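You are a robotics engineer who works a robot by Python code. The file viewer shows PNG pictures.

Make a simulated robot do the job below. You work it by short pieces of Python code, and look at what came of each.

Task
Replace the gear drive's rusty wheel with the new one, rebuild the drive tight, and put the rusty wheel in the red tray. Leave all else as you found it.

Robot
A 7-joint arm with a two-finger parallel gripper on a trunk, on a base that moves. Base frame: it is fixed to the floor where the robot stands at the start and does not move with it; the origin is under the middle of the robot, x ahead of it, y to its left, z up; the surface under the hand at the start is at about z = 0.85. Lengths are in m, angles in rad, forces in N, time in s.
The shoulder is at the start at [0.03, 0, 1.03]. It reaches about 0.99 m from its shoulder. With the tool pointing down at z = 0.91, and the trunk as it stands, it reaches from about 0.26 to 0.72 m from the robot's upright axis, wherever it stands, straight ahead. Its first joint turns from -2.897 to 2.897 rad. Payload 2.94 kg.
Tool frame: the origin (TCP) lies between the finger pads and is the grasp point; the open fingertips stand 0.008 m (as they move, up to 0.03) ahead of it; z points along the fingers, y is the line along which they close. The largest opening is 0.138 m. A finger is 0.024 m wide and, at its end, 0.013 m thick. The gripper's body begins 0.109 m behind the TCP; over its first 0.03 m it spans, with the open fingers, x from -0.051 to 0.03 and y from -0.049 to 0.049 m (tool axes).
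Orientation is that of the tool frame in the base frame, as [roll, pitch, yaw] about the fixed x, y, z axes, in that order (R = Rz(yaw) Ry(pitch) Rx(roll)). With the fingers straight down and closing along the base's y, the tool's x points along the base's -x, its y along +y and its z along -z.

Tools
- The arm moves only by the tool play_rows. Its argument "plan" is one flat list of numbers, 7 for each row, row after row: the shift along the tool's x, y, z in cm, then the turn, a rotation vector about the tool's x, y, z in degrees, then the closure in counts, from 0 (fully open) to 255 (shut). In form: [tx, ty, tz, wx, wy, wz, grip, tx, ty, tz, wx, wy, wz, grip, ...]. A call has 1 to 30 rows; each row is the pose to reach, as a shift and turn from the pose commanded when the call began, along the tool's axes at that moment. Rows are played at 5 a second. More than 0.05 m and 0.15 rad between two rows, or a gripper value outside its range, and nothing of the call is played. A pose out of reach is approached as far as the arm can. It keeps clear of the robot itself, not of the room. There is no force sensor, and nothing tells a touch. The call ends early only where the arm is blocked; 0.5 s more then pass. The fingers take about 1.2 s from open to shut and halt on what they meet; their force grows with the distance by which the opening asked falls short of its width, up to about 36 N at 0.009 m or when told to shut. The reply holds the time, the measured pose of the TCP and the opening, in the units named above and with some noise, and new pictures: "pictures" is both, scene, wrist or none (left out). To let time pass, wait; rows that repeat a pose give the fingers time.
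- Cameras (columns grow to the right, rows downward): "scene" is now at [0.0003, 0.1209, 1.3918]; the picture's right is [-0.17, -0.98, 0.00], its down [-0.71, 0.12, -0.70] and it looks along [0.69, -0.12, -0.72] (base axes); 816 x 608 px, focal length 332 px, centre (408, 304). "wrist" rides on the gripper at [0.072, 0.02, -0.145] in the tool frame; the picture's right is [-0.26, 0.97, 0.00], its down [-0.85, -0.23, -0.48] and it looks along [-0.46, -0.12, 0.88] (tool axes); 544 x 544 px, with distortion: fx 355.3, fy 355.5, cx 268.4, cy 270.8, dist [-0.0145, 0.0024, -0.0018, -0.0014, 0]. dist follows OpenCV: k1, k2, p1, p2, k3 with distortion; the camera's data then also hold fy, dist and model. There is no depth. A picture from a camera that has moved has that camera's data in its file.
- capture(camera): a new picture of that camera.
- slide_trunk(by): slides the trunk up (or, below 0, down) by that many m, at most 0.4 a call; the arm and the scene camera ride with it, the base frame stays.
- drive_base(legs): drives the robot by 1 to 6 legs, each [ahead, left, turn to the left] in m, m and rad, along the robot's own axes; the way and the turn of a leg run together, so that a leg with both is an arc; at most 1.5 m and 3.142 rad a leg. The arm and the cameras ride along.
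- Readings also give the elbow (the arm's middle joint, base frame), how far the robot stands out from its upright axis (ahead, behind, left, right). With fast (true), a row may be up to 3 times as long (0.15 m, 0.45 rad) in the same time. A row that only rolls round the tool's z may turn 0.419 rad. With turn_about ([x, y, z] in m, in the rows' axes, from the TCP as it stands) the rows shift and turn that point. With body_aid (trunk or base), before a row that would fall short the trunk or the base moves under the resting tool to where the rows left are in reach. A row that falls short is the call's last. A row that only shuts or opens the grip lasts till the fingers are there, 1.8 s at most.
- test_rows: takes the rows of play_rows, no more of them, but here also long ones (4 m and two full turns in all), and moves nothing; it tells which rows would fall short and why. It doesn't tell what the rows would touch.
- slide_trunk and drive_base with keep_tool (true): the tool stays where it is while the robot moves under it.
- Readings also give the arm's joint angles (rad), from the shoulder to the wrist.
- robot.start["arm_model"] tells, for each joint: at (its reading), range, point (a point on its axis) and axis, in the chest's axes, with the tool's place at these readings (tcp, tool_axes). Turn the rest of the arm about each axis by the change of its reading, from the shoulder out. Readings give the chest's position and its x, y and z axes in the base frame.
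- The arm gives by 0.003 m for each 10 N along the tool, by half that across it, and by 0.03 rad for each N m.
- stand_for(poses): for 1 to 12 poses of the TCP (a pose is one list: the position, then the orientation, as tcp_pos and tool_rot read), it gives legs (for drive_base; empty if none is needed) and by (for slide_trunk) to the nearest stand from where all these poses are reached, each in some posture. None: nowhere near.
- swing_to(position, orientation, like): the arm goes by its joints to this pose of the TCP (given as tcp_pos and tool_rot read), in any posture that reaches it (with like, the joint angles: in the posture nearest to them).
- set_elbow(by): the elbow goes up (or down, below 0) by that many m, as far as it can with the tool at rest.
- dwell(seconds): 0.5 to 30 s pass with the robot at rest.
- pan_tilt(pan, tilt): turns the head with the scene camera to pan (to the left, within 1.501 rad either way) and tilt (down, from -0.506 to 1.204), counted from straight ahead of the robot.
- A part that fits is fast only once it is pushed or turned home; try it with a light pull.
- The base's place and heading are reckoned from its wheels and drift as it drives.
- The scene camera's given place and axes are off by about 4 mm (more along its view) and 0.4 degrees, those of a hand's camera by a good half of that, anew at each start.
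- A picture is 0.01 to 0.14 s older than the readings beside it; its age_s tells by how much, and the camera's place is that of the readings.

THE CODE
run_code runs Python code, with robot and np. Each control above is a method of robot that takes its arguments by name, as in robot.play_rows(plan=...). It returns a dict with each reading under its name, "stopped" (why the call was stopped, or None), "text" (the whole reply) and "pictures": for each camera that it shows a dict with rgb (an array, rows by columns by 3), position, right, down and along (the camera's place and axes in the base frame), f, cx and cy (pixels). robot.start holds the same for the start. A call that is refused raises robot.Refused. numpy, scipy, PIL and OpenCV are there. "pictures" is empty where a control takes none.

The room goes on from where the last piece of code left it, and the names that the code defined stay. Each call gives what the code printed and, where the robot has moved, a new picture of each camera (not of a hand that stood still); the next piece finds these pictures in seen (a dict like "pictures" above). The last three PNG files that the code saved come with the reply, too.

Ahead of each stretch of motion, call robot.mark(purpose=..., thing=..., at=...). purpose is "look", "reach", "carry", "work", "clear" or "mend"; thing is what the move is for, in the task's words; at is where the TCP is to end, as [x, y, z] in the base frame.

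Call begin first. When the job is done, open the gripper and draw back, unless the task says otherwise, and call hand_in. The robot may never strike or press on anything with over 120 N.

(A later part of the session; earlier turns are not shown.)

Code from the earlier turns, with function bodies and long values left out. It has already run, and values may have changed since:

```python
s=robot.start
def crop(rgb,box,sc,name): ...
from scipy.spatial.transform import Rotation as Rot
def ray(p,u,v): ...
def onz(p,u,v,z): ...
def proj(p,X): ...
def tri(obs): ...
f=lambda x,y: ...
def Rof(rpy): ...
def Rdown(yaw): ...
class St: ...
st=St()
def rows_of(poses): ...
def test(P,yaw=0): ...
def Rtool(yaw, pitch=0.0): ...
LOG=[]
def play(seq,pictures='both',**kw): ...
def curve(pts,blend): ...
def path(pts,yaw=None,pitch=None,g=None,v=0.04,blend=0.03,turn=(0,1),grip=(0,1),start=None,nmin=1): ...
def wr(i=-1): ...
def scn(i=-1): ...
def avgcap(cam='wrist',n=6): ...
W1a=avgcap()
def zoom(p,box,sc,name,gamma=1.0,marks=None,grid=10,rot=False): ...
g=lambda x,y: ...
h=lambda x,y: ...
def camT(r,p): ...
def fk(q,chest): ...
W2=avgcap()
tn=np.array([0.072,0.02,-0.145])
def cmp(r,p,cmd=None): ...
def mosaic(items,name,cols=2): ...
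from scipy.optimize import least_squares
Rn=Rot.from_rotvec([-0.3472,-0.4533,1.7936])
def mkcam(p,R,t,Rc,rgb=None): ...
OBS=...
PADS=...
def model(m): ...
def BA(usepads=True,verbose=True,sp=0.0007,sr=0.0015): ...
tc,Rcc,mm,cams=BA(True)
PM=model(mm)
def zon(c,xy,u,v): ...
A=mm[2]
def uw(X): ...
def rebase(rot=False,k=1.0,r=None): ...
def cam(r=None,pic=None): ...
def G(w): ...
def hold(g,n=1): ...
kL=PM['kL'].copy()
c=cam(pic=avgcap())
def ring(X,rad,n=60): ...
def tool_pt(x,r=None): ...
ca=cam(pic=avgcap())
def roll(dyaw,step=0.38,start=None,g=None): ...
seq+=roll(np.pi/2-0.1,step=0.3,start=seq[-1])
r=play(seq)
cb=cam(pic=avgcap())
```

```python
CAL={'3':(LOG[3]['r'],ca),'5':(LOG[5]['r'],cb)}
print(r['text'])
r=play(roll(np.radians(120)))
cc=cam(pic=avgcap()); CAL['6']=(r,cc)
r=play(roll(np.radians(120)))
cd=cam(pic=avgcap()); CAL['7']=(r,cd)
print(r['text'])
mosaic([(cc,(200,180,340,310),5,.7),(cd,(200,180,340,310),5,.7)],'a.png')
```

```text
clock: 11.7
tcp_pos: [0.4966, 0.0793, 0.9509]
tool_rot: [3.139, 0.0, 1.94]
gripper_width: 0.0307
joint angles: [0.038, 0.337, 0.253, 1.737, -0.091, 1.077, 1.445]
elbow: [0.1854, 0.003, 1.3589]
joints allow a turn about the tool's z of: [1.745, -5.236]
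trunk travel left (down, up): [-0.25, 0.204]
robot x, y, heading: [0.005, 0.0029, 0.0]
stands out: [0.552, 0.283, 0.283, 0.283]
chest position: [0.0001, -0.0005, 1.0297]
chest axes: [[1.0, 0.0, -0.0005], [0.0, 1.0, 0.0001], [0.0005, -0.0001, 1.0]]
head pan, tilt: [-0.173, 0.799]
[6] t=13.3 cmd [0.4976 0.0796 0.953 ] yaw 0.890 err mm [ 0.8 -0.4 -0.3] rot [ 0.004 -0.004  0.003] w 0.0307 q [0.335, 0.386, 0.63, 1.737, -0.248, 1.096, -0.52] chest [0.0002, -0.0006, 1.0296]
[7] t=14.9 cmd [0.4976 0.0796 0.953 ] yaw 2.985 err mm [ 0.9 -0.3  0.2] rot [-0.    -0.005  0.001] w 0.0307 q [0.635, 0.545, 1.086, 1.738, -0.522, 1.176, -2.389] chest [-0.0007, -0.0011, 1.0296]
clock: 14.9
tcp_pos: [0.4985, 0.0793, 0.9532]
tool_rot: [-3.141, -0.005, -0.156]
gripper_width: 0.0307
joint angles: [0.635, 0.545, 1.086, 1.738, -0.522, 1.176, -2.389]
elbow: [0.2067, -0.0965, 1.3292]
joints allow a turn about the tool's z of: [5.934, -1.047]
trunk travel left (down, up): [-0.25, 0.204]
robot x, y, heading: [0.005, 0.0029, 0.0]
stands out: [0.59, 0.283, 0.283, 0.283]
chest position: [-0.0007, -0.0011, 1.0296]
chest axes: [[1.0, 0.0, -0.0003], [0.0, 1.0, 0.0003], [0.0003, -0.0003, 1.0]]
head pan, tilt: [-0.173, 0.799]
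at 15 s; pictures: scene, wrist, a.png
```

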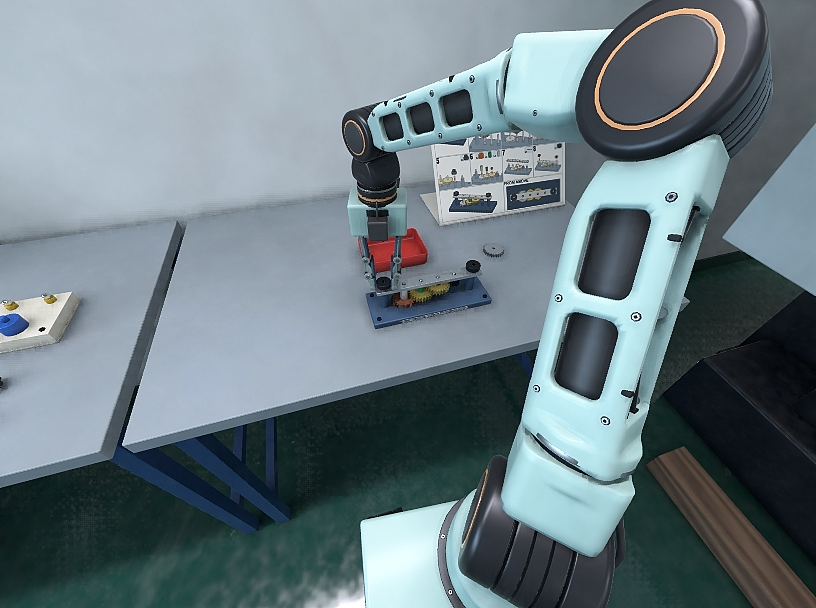

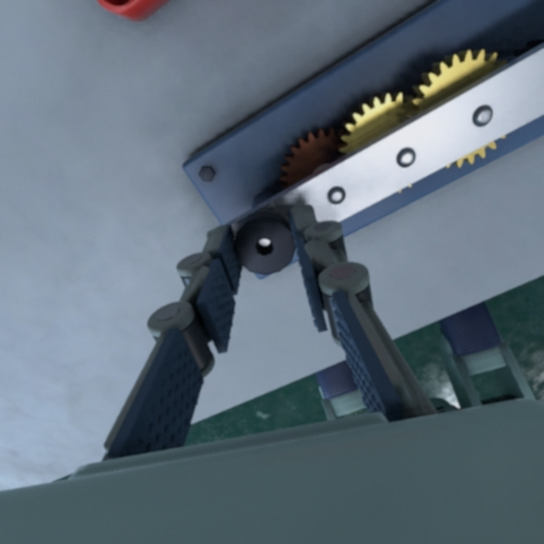

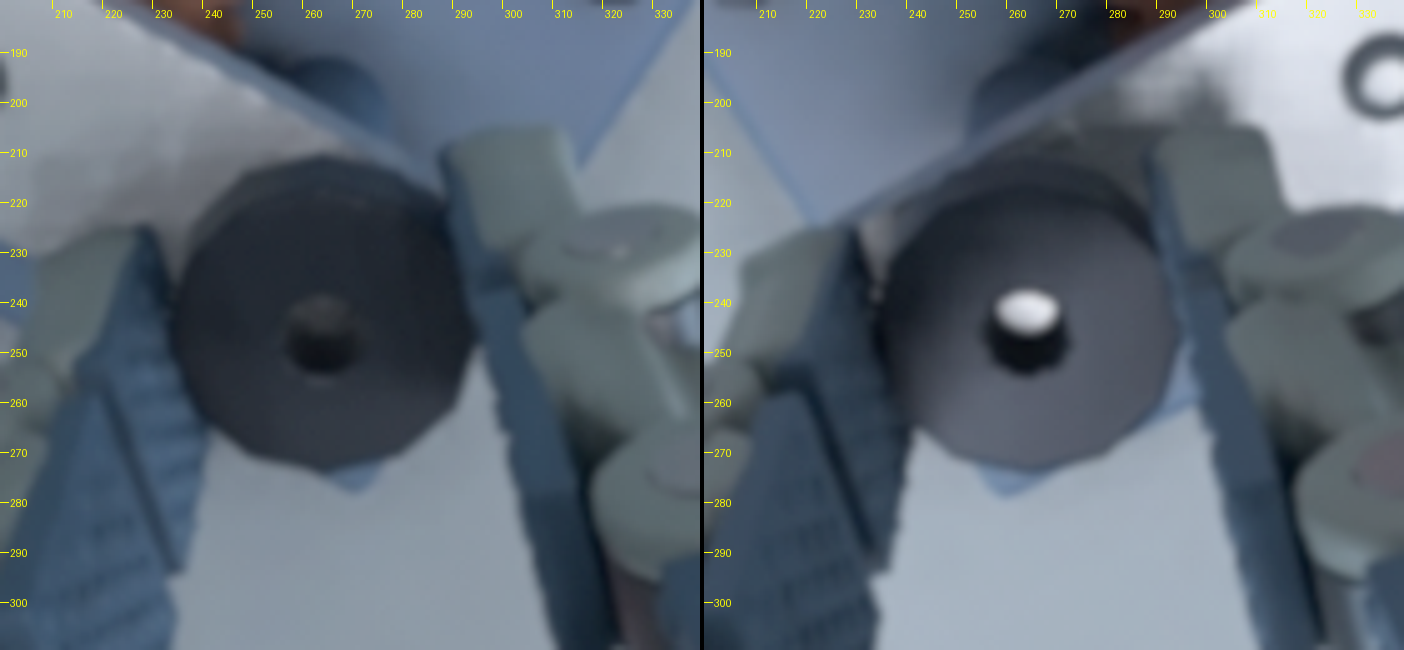

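```python
r=play(path([st.p+[0,0,0.003]],nmin=2))
ce=cam(pic=avgcap()); CAL['8']=(r,ce)
mosaic([(cd,(200,180,340,310),5,.7),(ce,(200,180,340,310),5,.7)],'a.png')
```

```text
[8] t=15.4 cmd [0.4976 0.0796 0.956 ] yaw 2.985 err mm [ 0.9 -0.3 -2.8] rot [-0.    -0.005  0.002] w 0.0307 q [0.637, 0.541, 1.086, 1.74, -0.52, 1.175, -2.391] chest [-0.0002, -0.001, 1.0295]
at 15 s; pictures: scene, wrist, a.png
```

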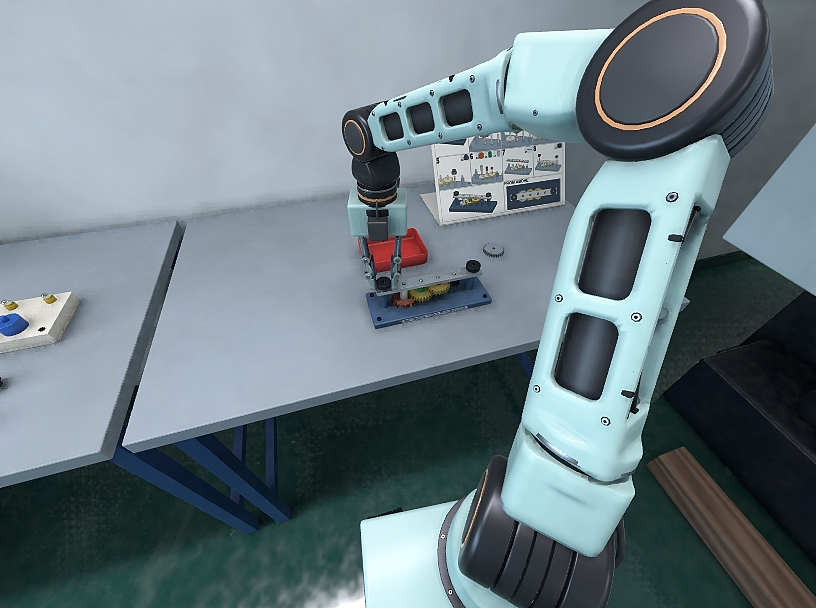

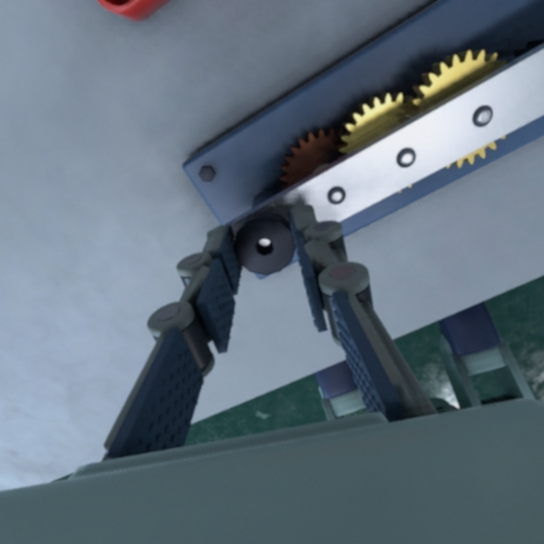

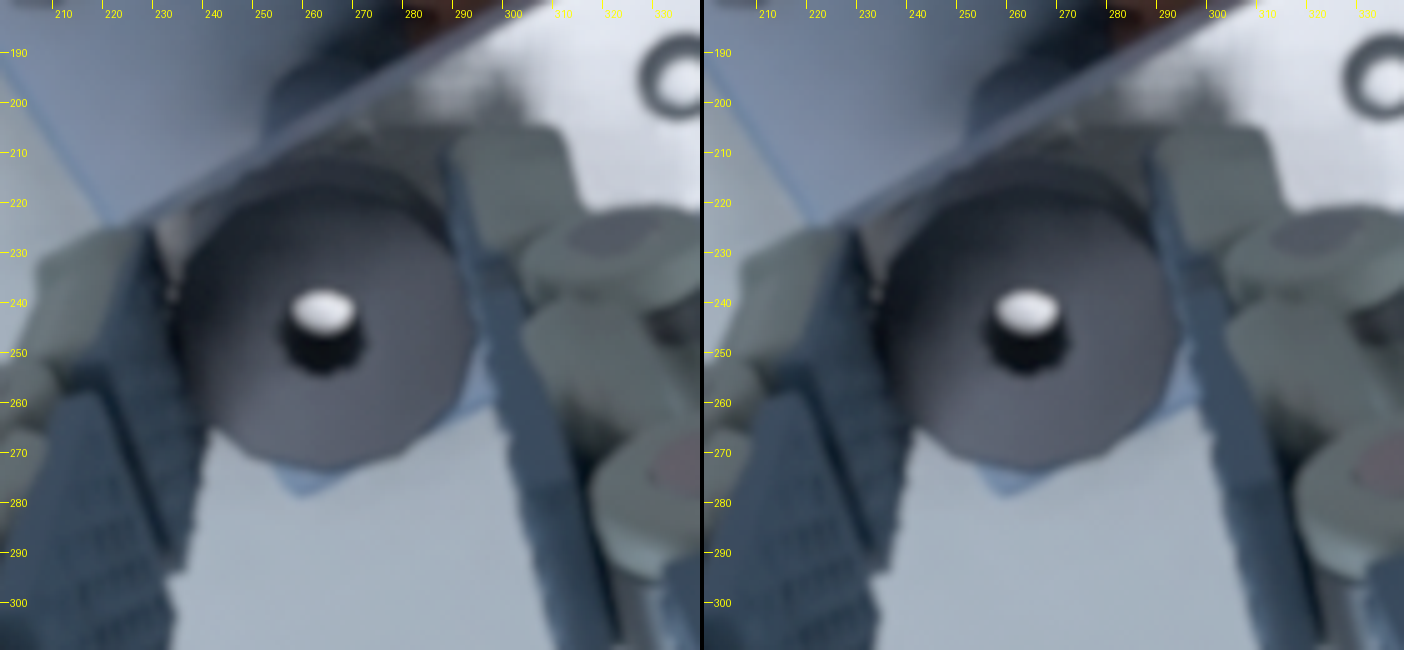

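```python
from scipy.ndimage import map_coordinates, gaussian_filter
def gray(c): return c['rgb'].astype(float).mean(2)
def samp(im,uv): return map_coordinates(im,[uv[:,1],uv[:,0]],order=3,mode='nearest',prefilter=True)
def circ_fit(c,X,rad,sign=1,sr=0.0018,n=48,im=None,shape=None,it=3,arc=None,ret=False):
    """fit a horizontal circle's edge (sign=+1: brighter outside); returns centre (3d, same z), radius, share of inliers"""
    im=gray(c) if im is None else im; X=np.array(X,float).copy()
    a=np.linspace(0,2*np.pi,n,endpoint=False) if arc is None else np.linspace(arc[0],arc[1],n)
    D=np.stack([np.cos(a),np.sin(a),0*a],1); sh=np.ones(n) if shape is None else shape(a)
    for k in range(it):
        ts=np.linspace(-sr,sr,37)
        P=X+D[:,None,:]*(rad*sh[:,None]+ts[None,:])[:,:,None]
        I=samp(im,proj(c,P.reshape(-1,3))).reshape(n,-1); g=np.gradient(I,axis=1); g=g*sign if sign else np.abs(g)
        j=g[:,1:-1].argmax(1)+1; ii=np.arange(n); d2=g[ii,j-1]-2*g[ii,j]+g[ii,j+1]
        off=ts[j]+np.clip(0.5*(g[ii,j-1]-g[ii,j+1])/np.where(d2<0,d2,-1),-1,1)*(ts[1]-ts[0])
        w=np.clip(g[ii,j]/np.median(g[ii,j]),0,1.2)
        sol=least_squares(lambda x:w*(D[:,0]*x[0]+D[:,1]*x[1]+x[2]-off*1e3),np.zeros(3),loss='cauchy',f_scale=0.15)
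        X[:2]+=sol.x[:2]/1e3; rad+=sol.x[2]/1e3; sr=max(sr*0.7,0.0009)
    q=np.mean(np.abs(D[:,0]*sol.x[0]+D[:,1]*sol.x[1]+sol.x[2]-off*1e3)<0.3)
    return X,rad,q
def hexsh(a): return 1/np.cos(((a-A-np.pi/6+HEX0)%(np.pi/3))-np.pi/6)
HEX0=np.pi/6
def feats(c,names,PM,qmin=0.75,show=False):
    out=[]
    for n in names:
        uv=proj(c,PM[n])[0]
        if not(12<uv[0]<532 and 12<uv[1]<470-0.17*uv[0]): continue
        if n[0]=='h': X,rad,q=circ_fit(c,PM[n],0.0046,1); ok=abs(rad-.0046)<.0005
        else: X,rad,q=circ_fit(c,PM[n],0.0047,1,shape=hexsh,im=c['rgb'][:,:,2].astype(float)); ok=abs(rad-.0047)<.0007
        if show: print(n,np.round((X-PM[n])[:2]*1e3,2),round(rad*1e3,2),round(q,2))
        if q>=qmin and ok: out.append((n,*proj(c,X)[0]))
    return out
NM=['h1','h2','h3','h4','bFL','bFR','bBL','bBR']
CAL['2']=(LOG[1]['r'],cam(LOG[1]['r'],W2)); CAL['1']=(LOG[0]['r'],cam(LOG[0]['r'],W1a))
for k,(r_,c_) in CAL.items():
    print('view',k); feats(c_,NM,PM,show=True)
```

```text
view 3
h1 [-1.38  0.1 ] 4.71 0.65
h2 [-1.21 -0.14] 4.58 1.0
h3 [-1.11 -0.2 ] 4.63 1.0
bFL [ 0.55 -0.67] 4.55 0.5
bBL [-1.38  0.04] 4.92 1.0
view 5
h1 [-0.79 -0.59] 4.66 1.0
h2 [-0.67 -0.68] 4.66 0.96
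h3 [-0.62 -0.88] 4.74 0.96
bFL [-0.82 -0.41] 4.89 0.98
bFR [-0.33 -0.69] 5.08 0.6
bBL [-1.   -0.21] 4.82 0.92
view 6
h1 [1.72 0.33] 4.68 1.0
h2 [ 1.83 -0.02] 4.66 1.0
h3 [ 1.91 -0.34] 4.7 1.0
bFL [1.28 0.51] 4.96 0.98
bBL [0.9  1.41] 3.49 0.56
view 7
h1 [0.01 0.  ] 4.66 1.0
h2 [ 0.03 -0.37] 4.68 1.0
h3 [ 0.05 -0.83] 4.69 1.0
bFL [-1.74 -0.83] 4.39 0.42
bBL [0.29 0.35] 5.02 0.94
view 8
h1 [0.01 0.01] 4.66 1.0
h2 [ 0.02 -0.38] 4.68 1.0
h3 [ 0.01 -0.82] 4.68 1.0
bFL [-1.66  0.65] 5.1 0.54
bBL [0.28 0.31] 5.02 0.83
view 2
h1 [-0.61  0.8 ] 3.61 0.58
h2 [-0.32 -0.28] 4.64 0.75
h3 [-0.22 -0.49] 4.59 1.0
h4 [-0.18 -0.68] 4.65 0.98
bFL [-0.22  0.1 ] 4.87 0.65
bFR [-1.06 -1.61] 3.89 0.46
bBL [-0.08 -0.1 ] 4.87 0.98
view 1
h1 [0.22 0.33] 4.66 0.79
h2 [0.36 0.35] 4.64 0.73
h3 [0.32 0.45] 4.57 0.81
h4 [0.42 0.38] 4.57 0.79
bFL [-0.26 -0.13] 5.15 0.69
bFR [0.25 0.61] 4.92 0.54
bBL [ 0.63 -0.21] 4.79 0.27
bBR [-0.17  0.56] 5.53 0.48
at 15 s; pictures: none, as the robot has not moved
```

```python
OBS_MAN=[o for o in OBS if o[1]=='0' or o[0] in('new','kR','kL')]
VIEWS={'0':s}; OBS2=[]
for k,(r_,c_) in CAL.items():
    if k=='8': continue
    VIEWS[k]=r_
    for n,u,v in feats(c_,NM,PM,qmin=0.72 if k=='1' else 0.9): OBS2.append((n,k,u,v))
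def BA(verbose=True,sp=0.001,sr=0.002,extra=None):
    vk=list(VIEWS); nv=len(vk); npad=len(PADS)
    def un(x):
        t=tn+x[:3];Rc=Rn*Rot.from_rotvec(x[3:6]);m=x[6:21];pv=x[21:21+6*nv].reshape(nv,6);pd=x[21+6*nv:]
        hp={k:(np.array(VIEWS[k]['tcp_pos'])+pv[i,:3],Rot.from_rotvec(pv[i,3:])*Rof(VIEWS[k]['tool_rot'])) for i,k in enumerate(vk)}
        cams={k:mkcam(*hp[k],t,Rc) for k in vk}
        return t,Rc,m,pv,pd,cams,hp
    def res(x):
        t,Rc,m,pv,pd,cams,hp=un(x);P=model(m);o=[]
        for n,k,u,v in OBS2: o+=list((proj(cams[k],P[n])[0]-[u,v])/(0.15 if n[0]=='h' else 0.3))
        for n,k,u,v in OBS_MAN: o+=list((proj(cams[k],P[n])[0]-[u,v])/0.6)
        ct=mkcam(np.zeros(3),Rot.identity(),t,Rc)
        for j,(w,L) in enumerate(PADS):
            for sy,sx,root,u,v in L: o+=list((proj(ct,[sx*pd[0],sy*(w/2+pd[2]),pd[3+j]-root*pd[1]])[0]-[u,v])/1.2)
        # the held knob stays on its stud
        for k in ['3','5','6','7']:
            X=onz(cams[k],264.0,246.0,m[7]+hp[k][0][2]-hp['3'][0][2]); o+=list((X-P['kL'])[:2]/0.0002)
        o+=list(x[:3]/0.002)+list(x[3:6]/0.004)+list((pv/np.array([sp]*3+[sr]*3)).ravel())+[pd[2]/0.0005,(pd[3]-0.008)/0.001,m[13]/0.0003,m[14]/0.0003]
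        return np.array(o)
    x0=np.r_[np.zeros(6),mm,np.zeros(6*nv),0.011,0.034,0,[0.008]+[0.028]*(npad-1)]
    sol=least_squares(res,x0,x_scale=0.001); t,Rc,m,pv,pd,cams,hp=un(sol.x)
    sd=np.sqrt(np.diag(np.linalg.pinv(sol.jac.T@sol.jac)))
    if verbose:
        print('cost',sol.cost,len(sol.fun),'t',t,'dr',sol.x[3:6],'sd',sd[:6]);print('m',m,'\nsd',sd[6:21]);print('pads',pd)
        for i,k in enumerate(vk): print(k,np.round(pv[i]*1e3,1),np.round(hp[k][0]*1e3,2))
        print(np.round(sol.fun[:2*len(OBS2)],1))
    return t,Rc,m,cams,hp
tc,Rcc,mm,cams,hp=BA(); PM=model(mm); print(PM)
ct=mkcam(np.zeros(3),Rot.identity(),tc,Rcc); print(onz(ct,264,246,hp['3'][0][2]-mm[7]))
```

```text
cost 17.20182695486434 148 t [ 0.071   0.021  -0.1461] dr [-0.0006  0.0029  0.0021] sd [0.0005 0.0004 0.0011 0.0021 0.0017 0.0018]
m [ 0.508  -0.0199  0.1051  0.0379  0.0998  0.8671  0.9186  0.9335  0.1218  0.0368  0.6579 -0.2326  0.8594 -0.0001 -0.0001] 
sd [0.0004 0.0005 0.0023 0.0001 0.0004 0.0013 0.0011 0.0011 0.0005 0.0002 0.0022 0.0014 0.002  0.0002 0.0002]
pads [0.0115 0.0338 0.0007 0.0082 0.0283]
0 [ 0.4  0.5  0.5  0.7 -0.3 -0.1] [ 370.65 -222.09 1078.86]
3 [ 1.1 -0.   0.4 -0.3 -0.2 -0.6] [497.75  79.3  951.01]
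5 [ 0.8  0.1  0.1  0.4 -0.1 -0.7] [497.36  79.43 951.  ]
6 [-1.1 -0.3 -0.8  0.2  0.3 -0.5] [497.28  78.88 951.94]
7 [-0.7 -0.1 -0.9  0.6  0.1  0.9] [497.79  79.22 952.25]
2 [-0.1 -0.  -0.   0.4  0.3  0.9] [498.22  73.68 991.07]
1 [-0.4 -0.2  0.8  0.7 -0.2 -0.1] [440.85 -44.12 950.27]
[-0.2 -0.1  0.1  0.2 -0.  -0.1  0.   0.1 -0.3  0.3  0.1 -0.3 -0.  -0.2  0.1  0.2 -0.2 -0.2  0.1 -0.1 -0.   0.   0.1  0.  -0.   0.2  0.2 -0.1 -0.3 -0.1  0.1
 -0.1  0.  -0.1 -0.   0.  -0.2  0.3  0.3  0.2  0.2 -0.4 -0.6  0.4  0.1 -0.1]
{'h1': array([0.5021, 0.0366, 0.9186]), 'h2': array([ 0.506 , -0.0011,  0.9186]), 'h3': array([ 0.51  , -0.0388,  0.9186]), 'h4': array([ 0.514 , -0.0765,  0.9186]), 'kL': array([0.4976, 0.0792, 0.9335]), 'kR': array([ 0.5185, -0.1193,  0.9335]), 'bFL': array([0.4587, 0.0972, 0.8671]), 'bFR': array([ 0.4842, -0.1451,  0.8671]), 'bBL': array([0.5318, 0.1049, 0.8671]), 'bBR': array([ 0.5574, -0.1373,  0.8671]), 'new': array([ 0.6579, -0.2326,  0.8594])}
[-0.0003 -0.      0.0175]
at 15 s; pictures: none, as the robot has not moved
```

```python
def handpose(r=None,pic=None,names=None,show=False,sp=0.0012,sr=0.002,extra=None):
    """true hand pose from the drive's holes and bolts in the wrist picture"""
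    r=r or st.r; c=cam(r,pic); ob=feats(c,names or NM,PM,qmin=0.88,show=show)+(extra or [])
    p0=np.array(r['tcp_pos']);R0=Rof(r['tool_rot'])
    def res(x):
        cc=mkcam(p0+x[:3],Rot.from_rotvec(x[3:])*R0,tc,Rcc);o=list(x/np.array([sp]*3+[sr]*3))
        for n,u,v in ob: o+=list((proj(cc,PM[n])[0]-[u,v])/(0.15 if n[0]=='h' else 0.25))
        return np.array(o)
    sol=least_squares(res,np.zeros(6),x_scale=1e-3,loss='soft_l1',f_scale=2); x=sol.x
    p=p0+x[:3];R=Rot.from_rotvec(x[3:])*R0
    print('   seen',[o[0] for o in ob],'true',np.round(p*1e3,2),'true-cmd',np.round((p-st.p)*1e3,2),'rot',np.round((R*st.R.inv()).as_rotvec()*1e3,1),'cost %.1f'%sol.cost)
    return p,R,mkcam(p,R,tc,Rcc,c['rgb'])
def last(seq): return seq[-1]
def at(seq,dz=0,dyaw=0,g=None,z=None):
    p,y,t,g0=seq[-1] if seq else (st.p,st.yaw,st.pitch,st.g)
    p=np.array(p,float)+[0,0,dz]
    if z is not None: p[2]=z
    return [(p,y+dyaw,t,g0 if g is None else g)]
GK=G(0.018); GO=G(0.041)
seq=at([],z=0.9535,dyaw=0.1); seq+=roll(np.radians(30)-0.1,start=seq[-1]); seq+=at(seq); seq+=at(seq,g=GO)
seq+=roll(-2*np.pi,step=0.40,start=seq[-1])
r=play(seq); hp_=handpose(pic=avgcap())
zoom(hp_[2],(200,180,340,310),5,'a.png',.7)
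```

```text
[9] t=20.3 cmd [0.4976 0.0796 0.9535] yaw -2.775 err mm [-1.  -0.3 -1.2] rot [ 0.    -0.002 -0.006] w 0.0408 q [-0.175, 0.328, -0.007, 1.733, 0.003, 1.077, 2.946] chest [-0.0009, -0.0009, 1.0293]
   seen ['h2', 'h3', 'bBL'] true [497.47  79.96 953.03] true-cmd [-0.16  0.39 -0.47] rot [ 0.6 -1.7 -3.9] cost 1.1
at 20 s; pictures: scene, wrist, a.png
```

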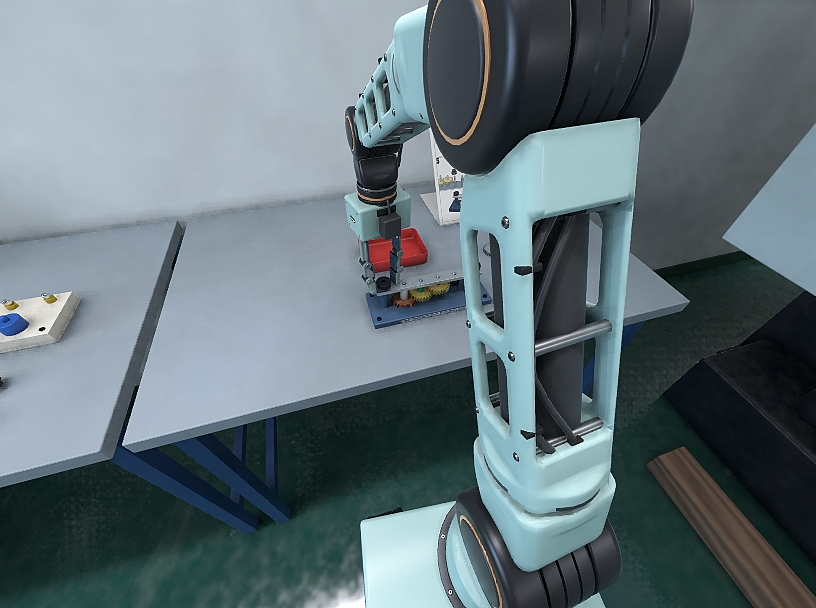

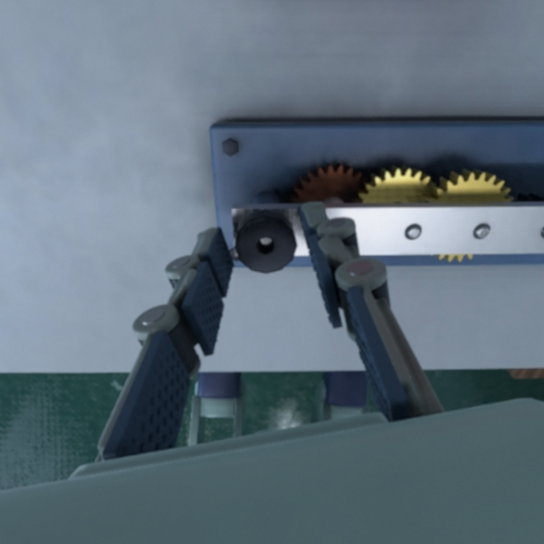

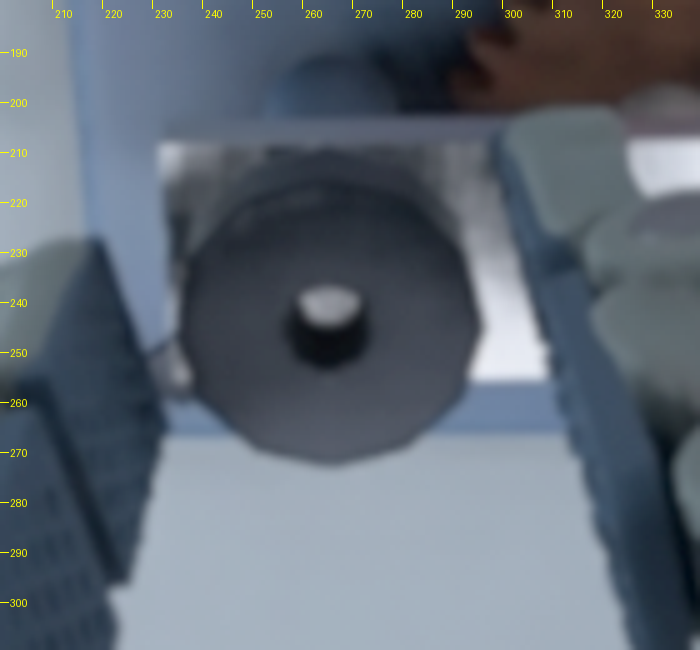

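```python
seq=at([],g=GK); seq+=at(seq,z=0.957,dyaw=0.1); seq+=roll(np.radians(180)-0.1,start=seq[-1],step=.4)
r=play(seq); hp_=handpose(pic=avgcap()); c_a=hp_[2]
if hp_[0][2]<st.p[2]-0.0013:
    r=play(roll(np.radians(180),step=.4)); hp_=handpose(pic=avgcap())
mosaic([(c_a,(200,180,340,310),5,.7),(hp_[2],(200,180,340,310),5,.7)],'a.png')
```

```text
[10] t=23.2 cmd [0.4976 0.0796 0.957 ] yaw 0.367 err mm [-0.3  0.  -3.9] rot [ 0.005 -0.006 -0.001] w 0.0311 q [0.248, 0.36, 0.515, 1.738, -0.195, 1.087, -0.037] chest [-0.0003, -0.001, 1.0297]
   seen ['h1', 'h2', 'h3', 'bFL'] true [497.18  78.99 953.81] true-cmd [-0.45 -0.58 -3.19] rot [ 4.1 -6.3 -0.4] cost 1.2
[11] t=25.2 cmd [0.4976 0.0796 0.957 ] yaw 3.508 err mm [ 0.2  0.5 -2.8] rot [-0.    -0.003 -0.003] w 0.0311 q [0.693, 0.604, 1.194, 1.735, -0.599, 1.22, -2.85] chest [-0.0004, -0.0008, 1.0295]
   seen ['h2', 'h3', 'bBL'] true [497.79  79.46 954.38] true-cmd [ 0.16 -0.11 -2.62] rot [-0.1 -2.9 -1.1] cost 0.6
at 25 s; pictures: scene, wrist, a.png
```

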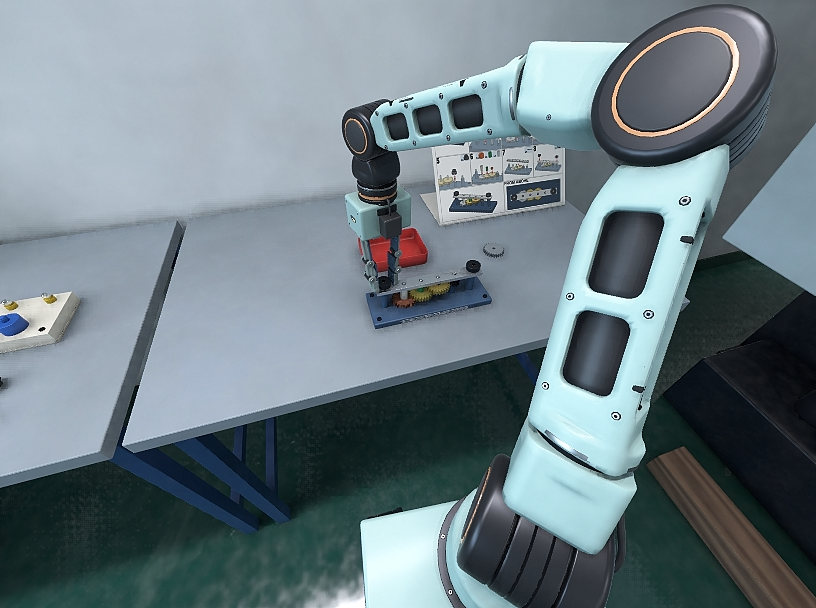

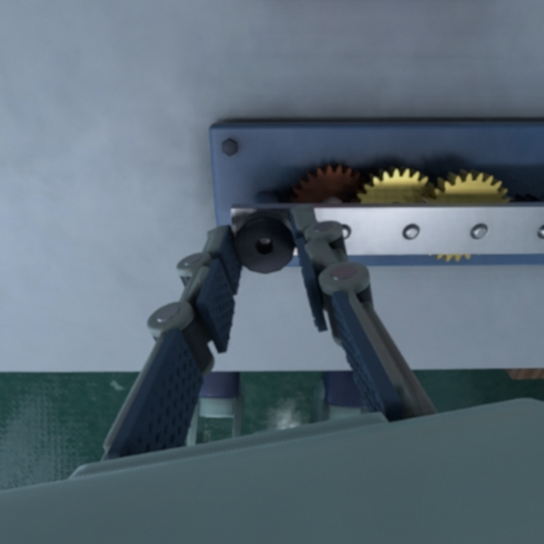

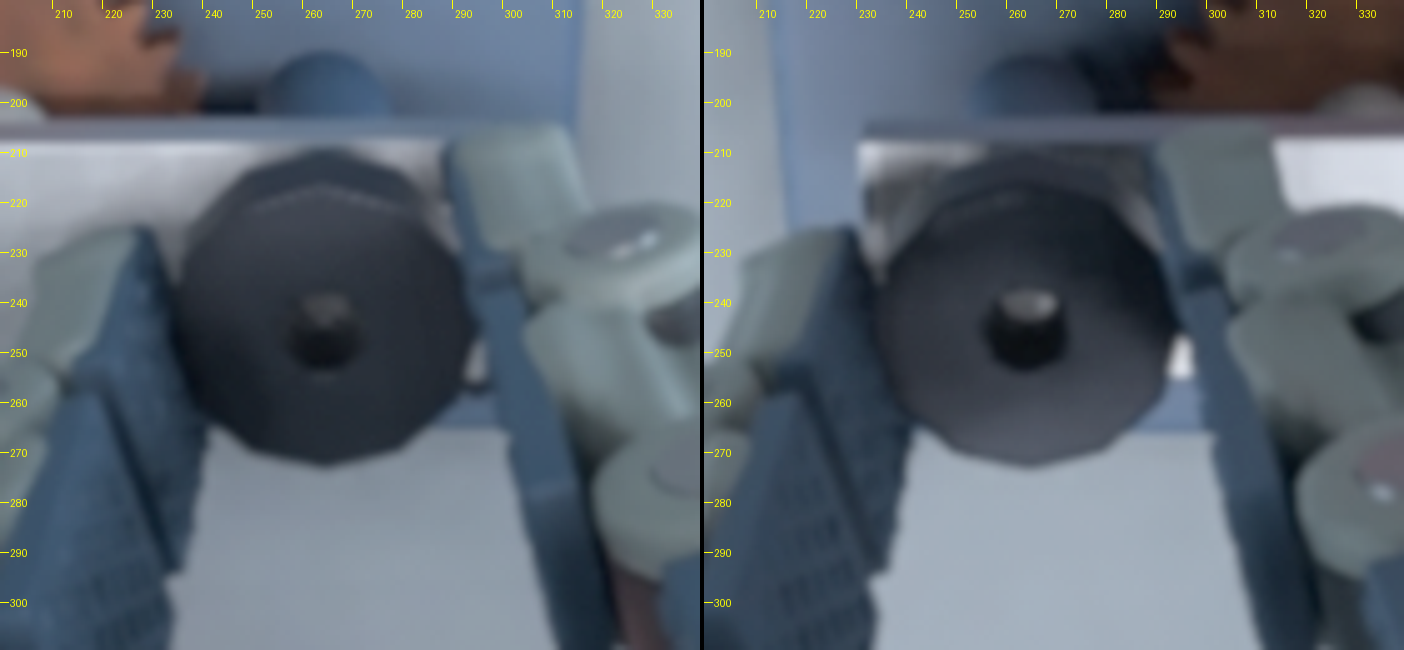

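```python
def unscrew_stroke(ztrue,halves=2):
    seq=at([],z=ztrue+0.0004); seq+=at(seq,g=GO); seq+=roll(-2*np.pi,step=0.40,start=seq[-1]); seq+=at(seq); seq+=at(seq,g=GK)
    play(seq,pictures='none')
    seq=at([],z=ztrue+0.0043,dyaw=0.1); seq+=roll(2*np.pi/halves-0.1,start=seq[-1],step=.4)
    for k in range(halves):
        r=play(seq); h=handpose(pic=avgcap(n=3))
        if r['stopped'] or h[0][2]>st.p[2]-0.0012: return True,h
        seq=roll(2*np.pi/halves,step=.4)
    return False,h
free,hp_=unscrew_stroke(hp_[0][2]); print(free)
zoom(hp_[2],(200,180,340,310),5,'a.png',.7)
```

```text
[12] t=30.2 cmd [0.4976 0.0796 0.9548] yaw -2.775 err mm [-0.1  0.4 -0.2] rot [ 0.001 -0.002 -0.005] w 0.0311 q [-0.18, 0.326, -0.016, 1.73, 0.005, 1.084, 2.941] chest [0.0009, -0.0008, 1.0299]
[13] t=32.4 cmd [0.4976 0.0796 0.9587] yaw 0.367 err mm [ 0.6 -0.8 -3. ] rot [ 0.001 -0.008 -0.003] w 0.0311 q [0.236, 0.356, 0.503, 1.733, -0.19, 1.093, -0.038] chest [0.0014, -0.0006, 1.0299]
   seen ['h1', 'h2', 'h3', 'bFL'] true [497.49  79.22 955.5 ] true-cmd [-0.13 -0.34 -3.18] rot [ 1.1 -8.  -1.5] cost 0.9
[14] t=34.6 cmd [0.4976 0.0796 0.9587] yaw 3.508 err mm [-0.4 -0.6 -3. ] rot [-0.002 -0.003  0.002] w 0.0311 q [0.682, 0.59, 1.175, 1.731, -0.581, 1.218, -2.866] chest [0.0008, 0.0002, 1.0313]
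   seen ['h2', 'h3', 'bBL'] true [497.36  79.37 956.06] true-cmd [-0.27 -0.19 -2.62] rot [-1.6 -3.   1.9] cost 0.2
False
at 35 s; pictures: scene, wrist, a.png
```

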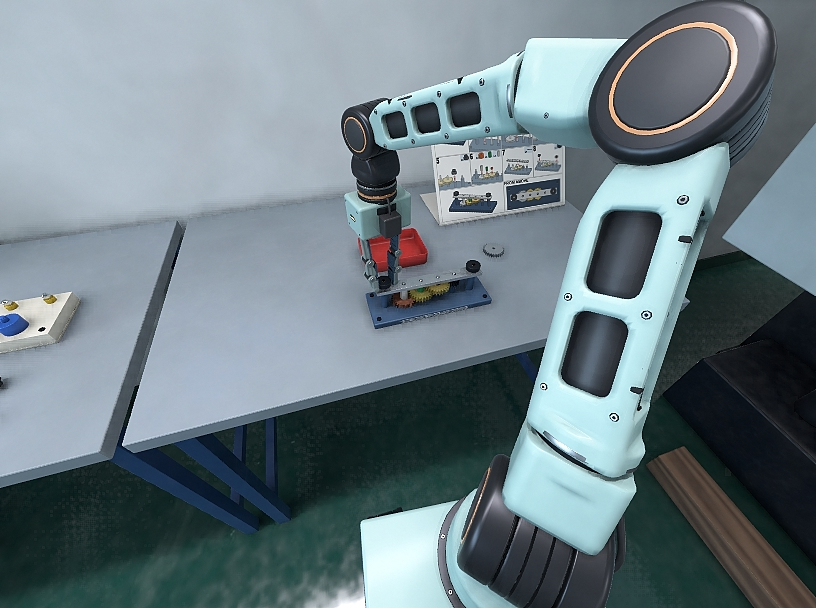

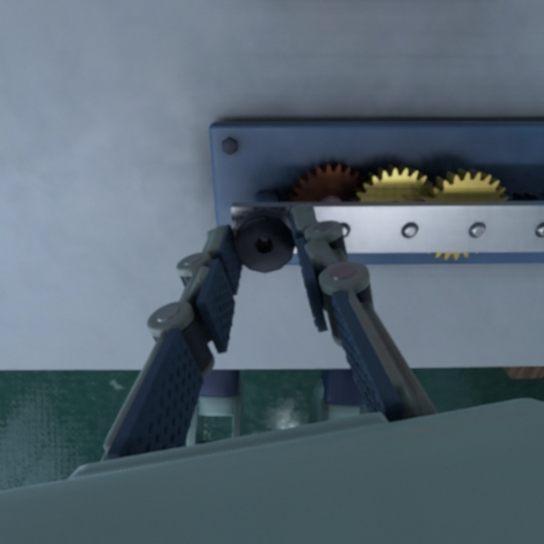

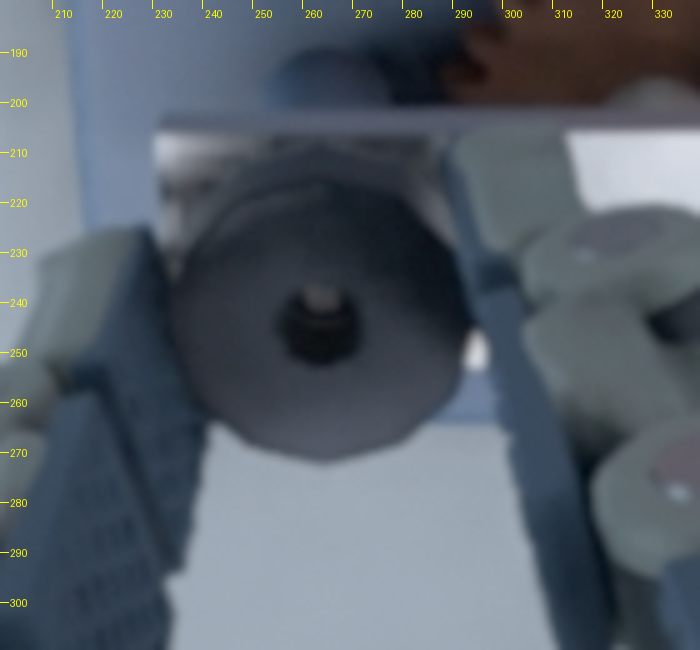

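```python
free,hp_=unscrew_stroke(0.9548); print(free)
zoom(hp_[2],(200,180,340,310),5,'a.png',.7)
```

```text
[15] t=39.6 cmd [0.4976 0.0796 0.9552] yaw -2.775 err mm [-0.4  0.  -1.2] rot [ 0.002  0.001 -0.002] w 0.0311 q [-0.192, 0.326, -0.031, 1.731, 0.014, 1.082, 2.932] chest [0.0005, 0.0002, 1.0314]
[16] t=41.9 cmd [0.4976 0.0796 0.9591] yaw 0.367 err mm [ 0.3  0.1 -4.3] rot [ 0.002 -0.006  0.003] w 0.0311 q [0.218, 0.354, 0.48, 1.733, -0.182, 1.093, -0.052] chest [0.0011, 0.0005, 1.0314]
   seen ['h1', 'h2', 'h3', 'bFL'] true [497.37  79.18 955.48] true-cmd [-0.26 -0.38 -3.62] rot [ 1.2 -6.   3. ] cost 0.7
[17] t=44.0 cmd [0.4976 0.0796 0.9591] yaw 3.508 err mm [-1.  -0.4 -0.2] rot [-0.    -0.004  0.001] w 0.0311 q [0.665, 0.562, 1.141, 1.726, -0.546, 1.208, -2.889] chest [0.0003, 0.0005, 1.0309]
   seen ['h2', 'h3', 'bBL'] true [496.61  80.78 959.09] true-cmd [-1.01  1.22 -0.01] rot [-0.2 -4.5  1.2] cost 0.9
True
at 44 s; pictures: scene, wrist, a.png
```

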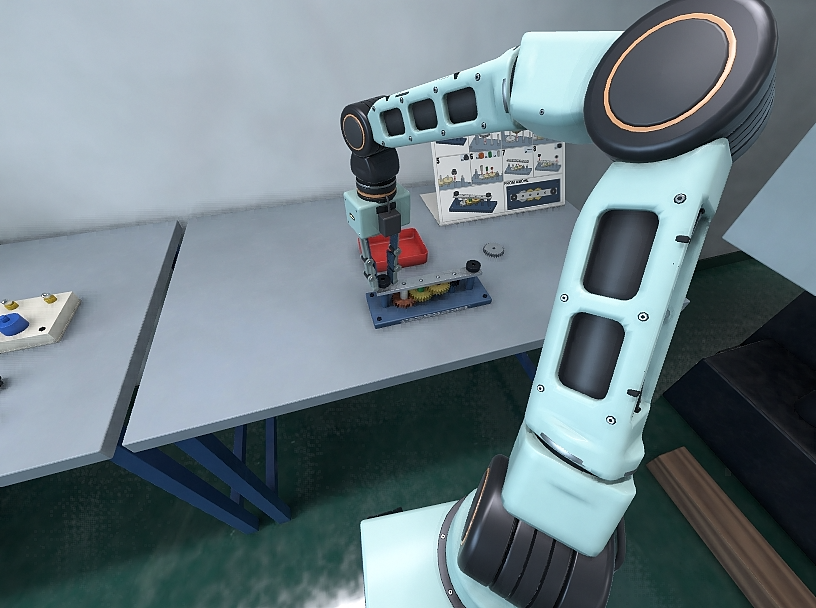

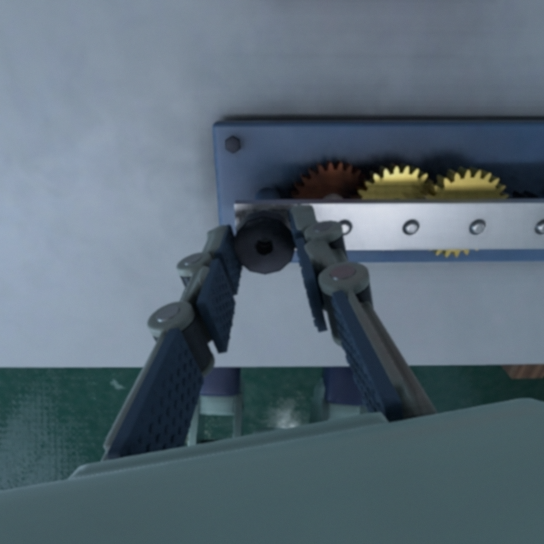

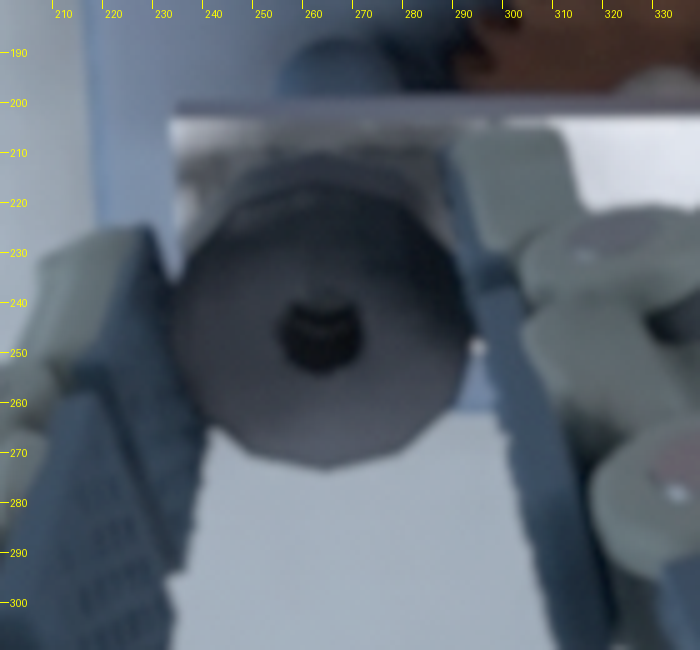

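```python
A=mm[2]; U=np.array([-np.sin(A),np.cos(A),0]); Wd=np.array([np.cos(A),np.sin(A),0]); O=np.array([mm[0],mm[1],0]); Z=np.array([0,0,1.])
def D(u,w,z): return O+U*u+Wd*w+Z*z
c1=cams['1'];c2=cams['2'];c0=cams['0']
FL=tri([(c1,494.7,125),(c2,210,239.3)]);FR=tri([(c1,102.7,232.3),(c2,514,271.3),(c0,345.3,240.3)])
print(uw(FL[0]),FL[1],uw(FR[0]),FR[1])
print(zon(c1,FL[0][:2],484,114.7),zon(c1,FR[0][:2],107,221))
c=hp_[2]
for uv in [(100,367),(300,366),(500,364.5)]: print(uw(onz(c,*uv,.851)))
print(uw(onz(c1,0,24,.851)),uw(onz(c1,62,0,.851)),uw(onz(c0,0,255,.851)),uw(onz(c0,540,35,.851)))
```

```text
[133.7 -48.9 864.9] [np.float64(0.75), np.float64(0.75)] [-134.   -48.7  864.3] [np.float64(0.39), np.float64(0.31), np.float64(0.59)]
0.8506931614496506 0.8510285355106246
[ 259.4 -166.8  851. ]
[  69.  -166.6  851. ]
[-123.7 -167.4  851. ]
[-112.8 -169.5  851. ] [ -79.  -169.6  851. ] [-514.6 -170.3  851. ] [  82.6 -170.5  851. ]
at 44 s; pictures: none, as the robot has not moved
```

```python
ZT=0.851
PARK={}
pk=D(0.195,-0.03,ZT+0.0322)
robot.mark(purpose='carry',thing='left knob, to the table',at=list(map(float,pk)))
p0=st.p.copy()
seq=path([p0+Z*0.025,pk+Z*(0.984-pk[2]),pk+Z*0.006],yaw=st.yaw-np.radians(120),v=0.025,blend=0.03,turn=(0.1,1))
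seq+=path([pk],start=seq[-1],nmin=2)
r=play(seq)
ca=cam(pic=avgcap(n=3))
zoom(ca,(200,180,340,310),5,'a.png',.7)
```

```text
[18] t=48.3 cmd [0.4577 0.1708 0.8832] yaw 1.414 err mm [-0.7 -0.5 -2. ] rot [-0.001 -0.004 -0.   ] w 0.0311 q [0.129, 0.457, 0.635, 1.873, -0.339, 0.918, -0.749] chest [-0.0006, 0.0002, 1.0291]
at 48 s; pictures: scene, wrist, a.png
```

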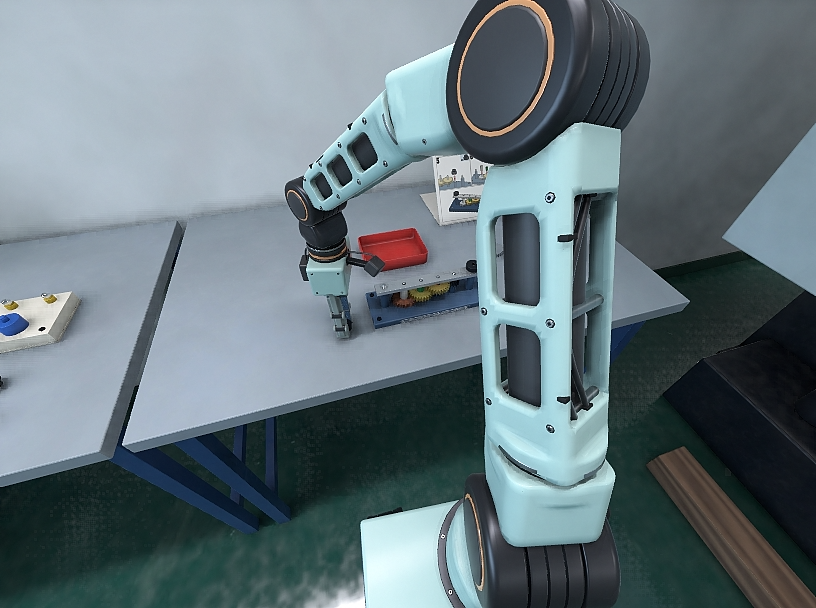

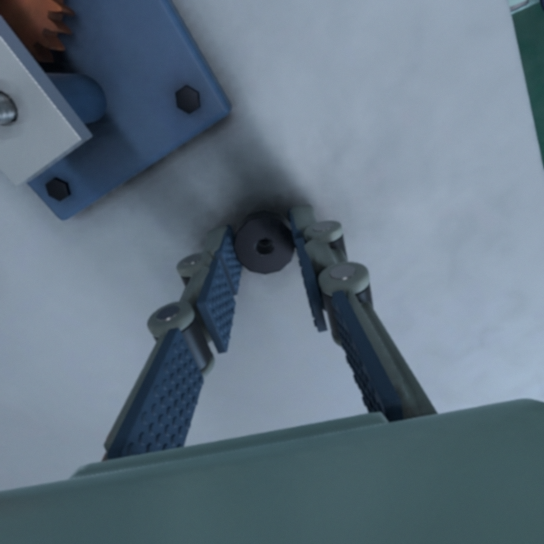

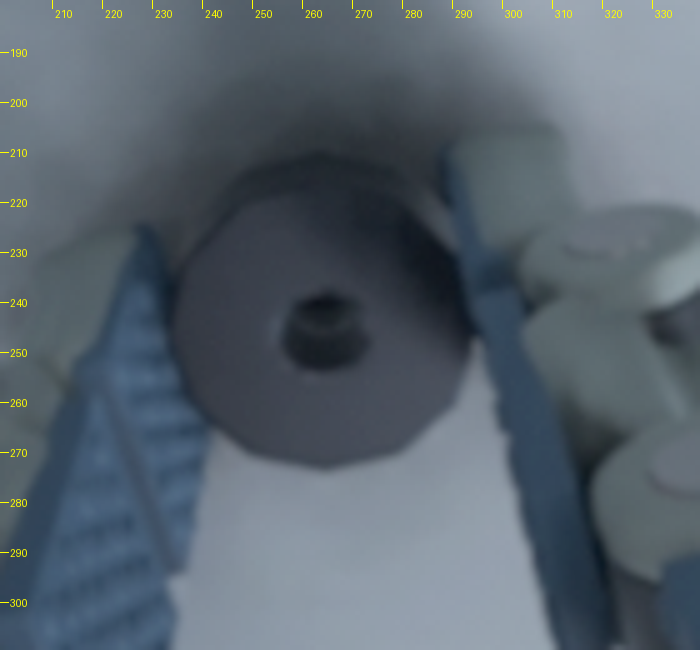

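```python
h=handpose(pic=ca,show=True)
robot.mark(purpose='clear',thing='left knob',at=list(map(float,st.p+Z*0.03)))
r=play(at([],g=G(0.05)))
cb=cam(pic=avgcap(n=3))
PARK['kL']=dict(p=st.p.copy(),yaw=st.yaw,true=h[0],pic=cb,r=r)
mosaic([(ca,(200,180,340,310),5,.7),(cb,(200,180,340,310),5,.7)],'a.png')
kR=PM['kR'].copy(); p0=st.p.copy()
robot.mark(purpose='reach',thing='right knob of the gear drive',at=[float(kR[0]),float(kR[1]),0.9515])
seq=path([p0+Z*(0.995-p0[2]),kR+Z*(0.995-kR[2]),kR+Z*(0.975-kR[2])],yaw=-2.775,v=0.03,blend=[0.04,0.02],turn=(0.03,1))
r=play(seq); h=handpose(pic=avgcap(),show=True)
zoom(h[2],(180,150,360,310),6,'b.png',.7,marks=[proj(h[2],ring(kR,.0158)),proj(h[2],kR)])
```

```text
bFL [-1.07 -0.26] 4.78 1.0
bBL [-1.31 -0.44] 5.13 0.65
   seen ['bFL'] true [458.01 170.56 881.38] true-cmd [ 0.29 -0.27 -1.82] rot [-0.6 -3.6 -0. ] cost 0.4
[19] t=48.8 cmd [0.4577 0.1708 0.8832] yaw 1.414 err mm [-0.5 -0.4 -2. ] rot [-0.001 -0.004 -0.   ] w 0.0501 q [0.129, 0.457, 0.635, 1.873, -0.339, 0.918, -0.749] chest [-0.0006, 0.0002, 1.0291]
[20] t=55.9 cmd [ 0.5185 -0.1193  0.975 ] yaw -2.775 err mm [-1.3  0.5 -1.9] rot [-0.001 -0.008  0.001] w 0.0501 q [0.113, 0.382, -0.164, 1.599, 0.07, 1.161, 2.478] chest [0.0003, 0.0006, 1.0303]
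h2 [ 0.31 -1.31] 4.6 0.96
h3 [ 0.23 -1.14] 4.59 1.0
h4 [ 0.14 -1.  ] 4.58 1.0
bFR [ 0.16 -0.54] 4.95 0.71
bBR [ 0.06 -0.65] 4.71 1.0
   seen ['h2', 'h3', 'h4', 'bBR'] true [ 517.36 -117.97  973.97] true-cmd [-1.15  1.33 -1.03] rot [-0.8 -7.4  1.7] cost 1.2
at 56 s; pictures: scene, wrist, a.png, b.png
```

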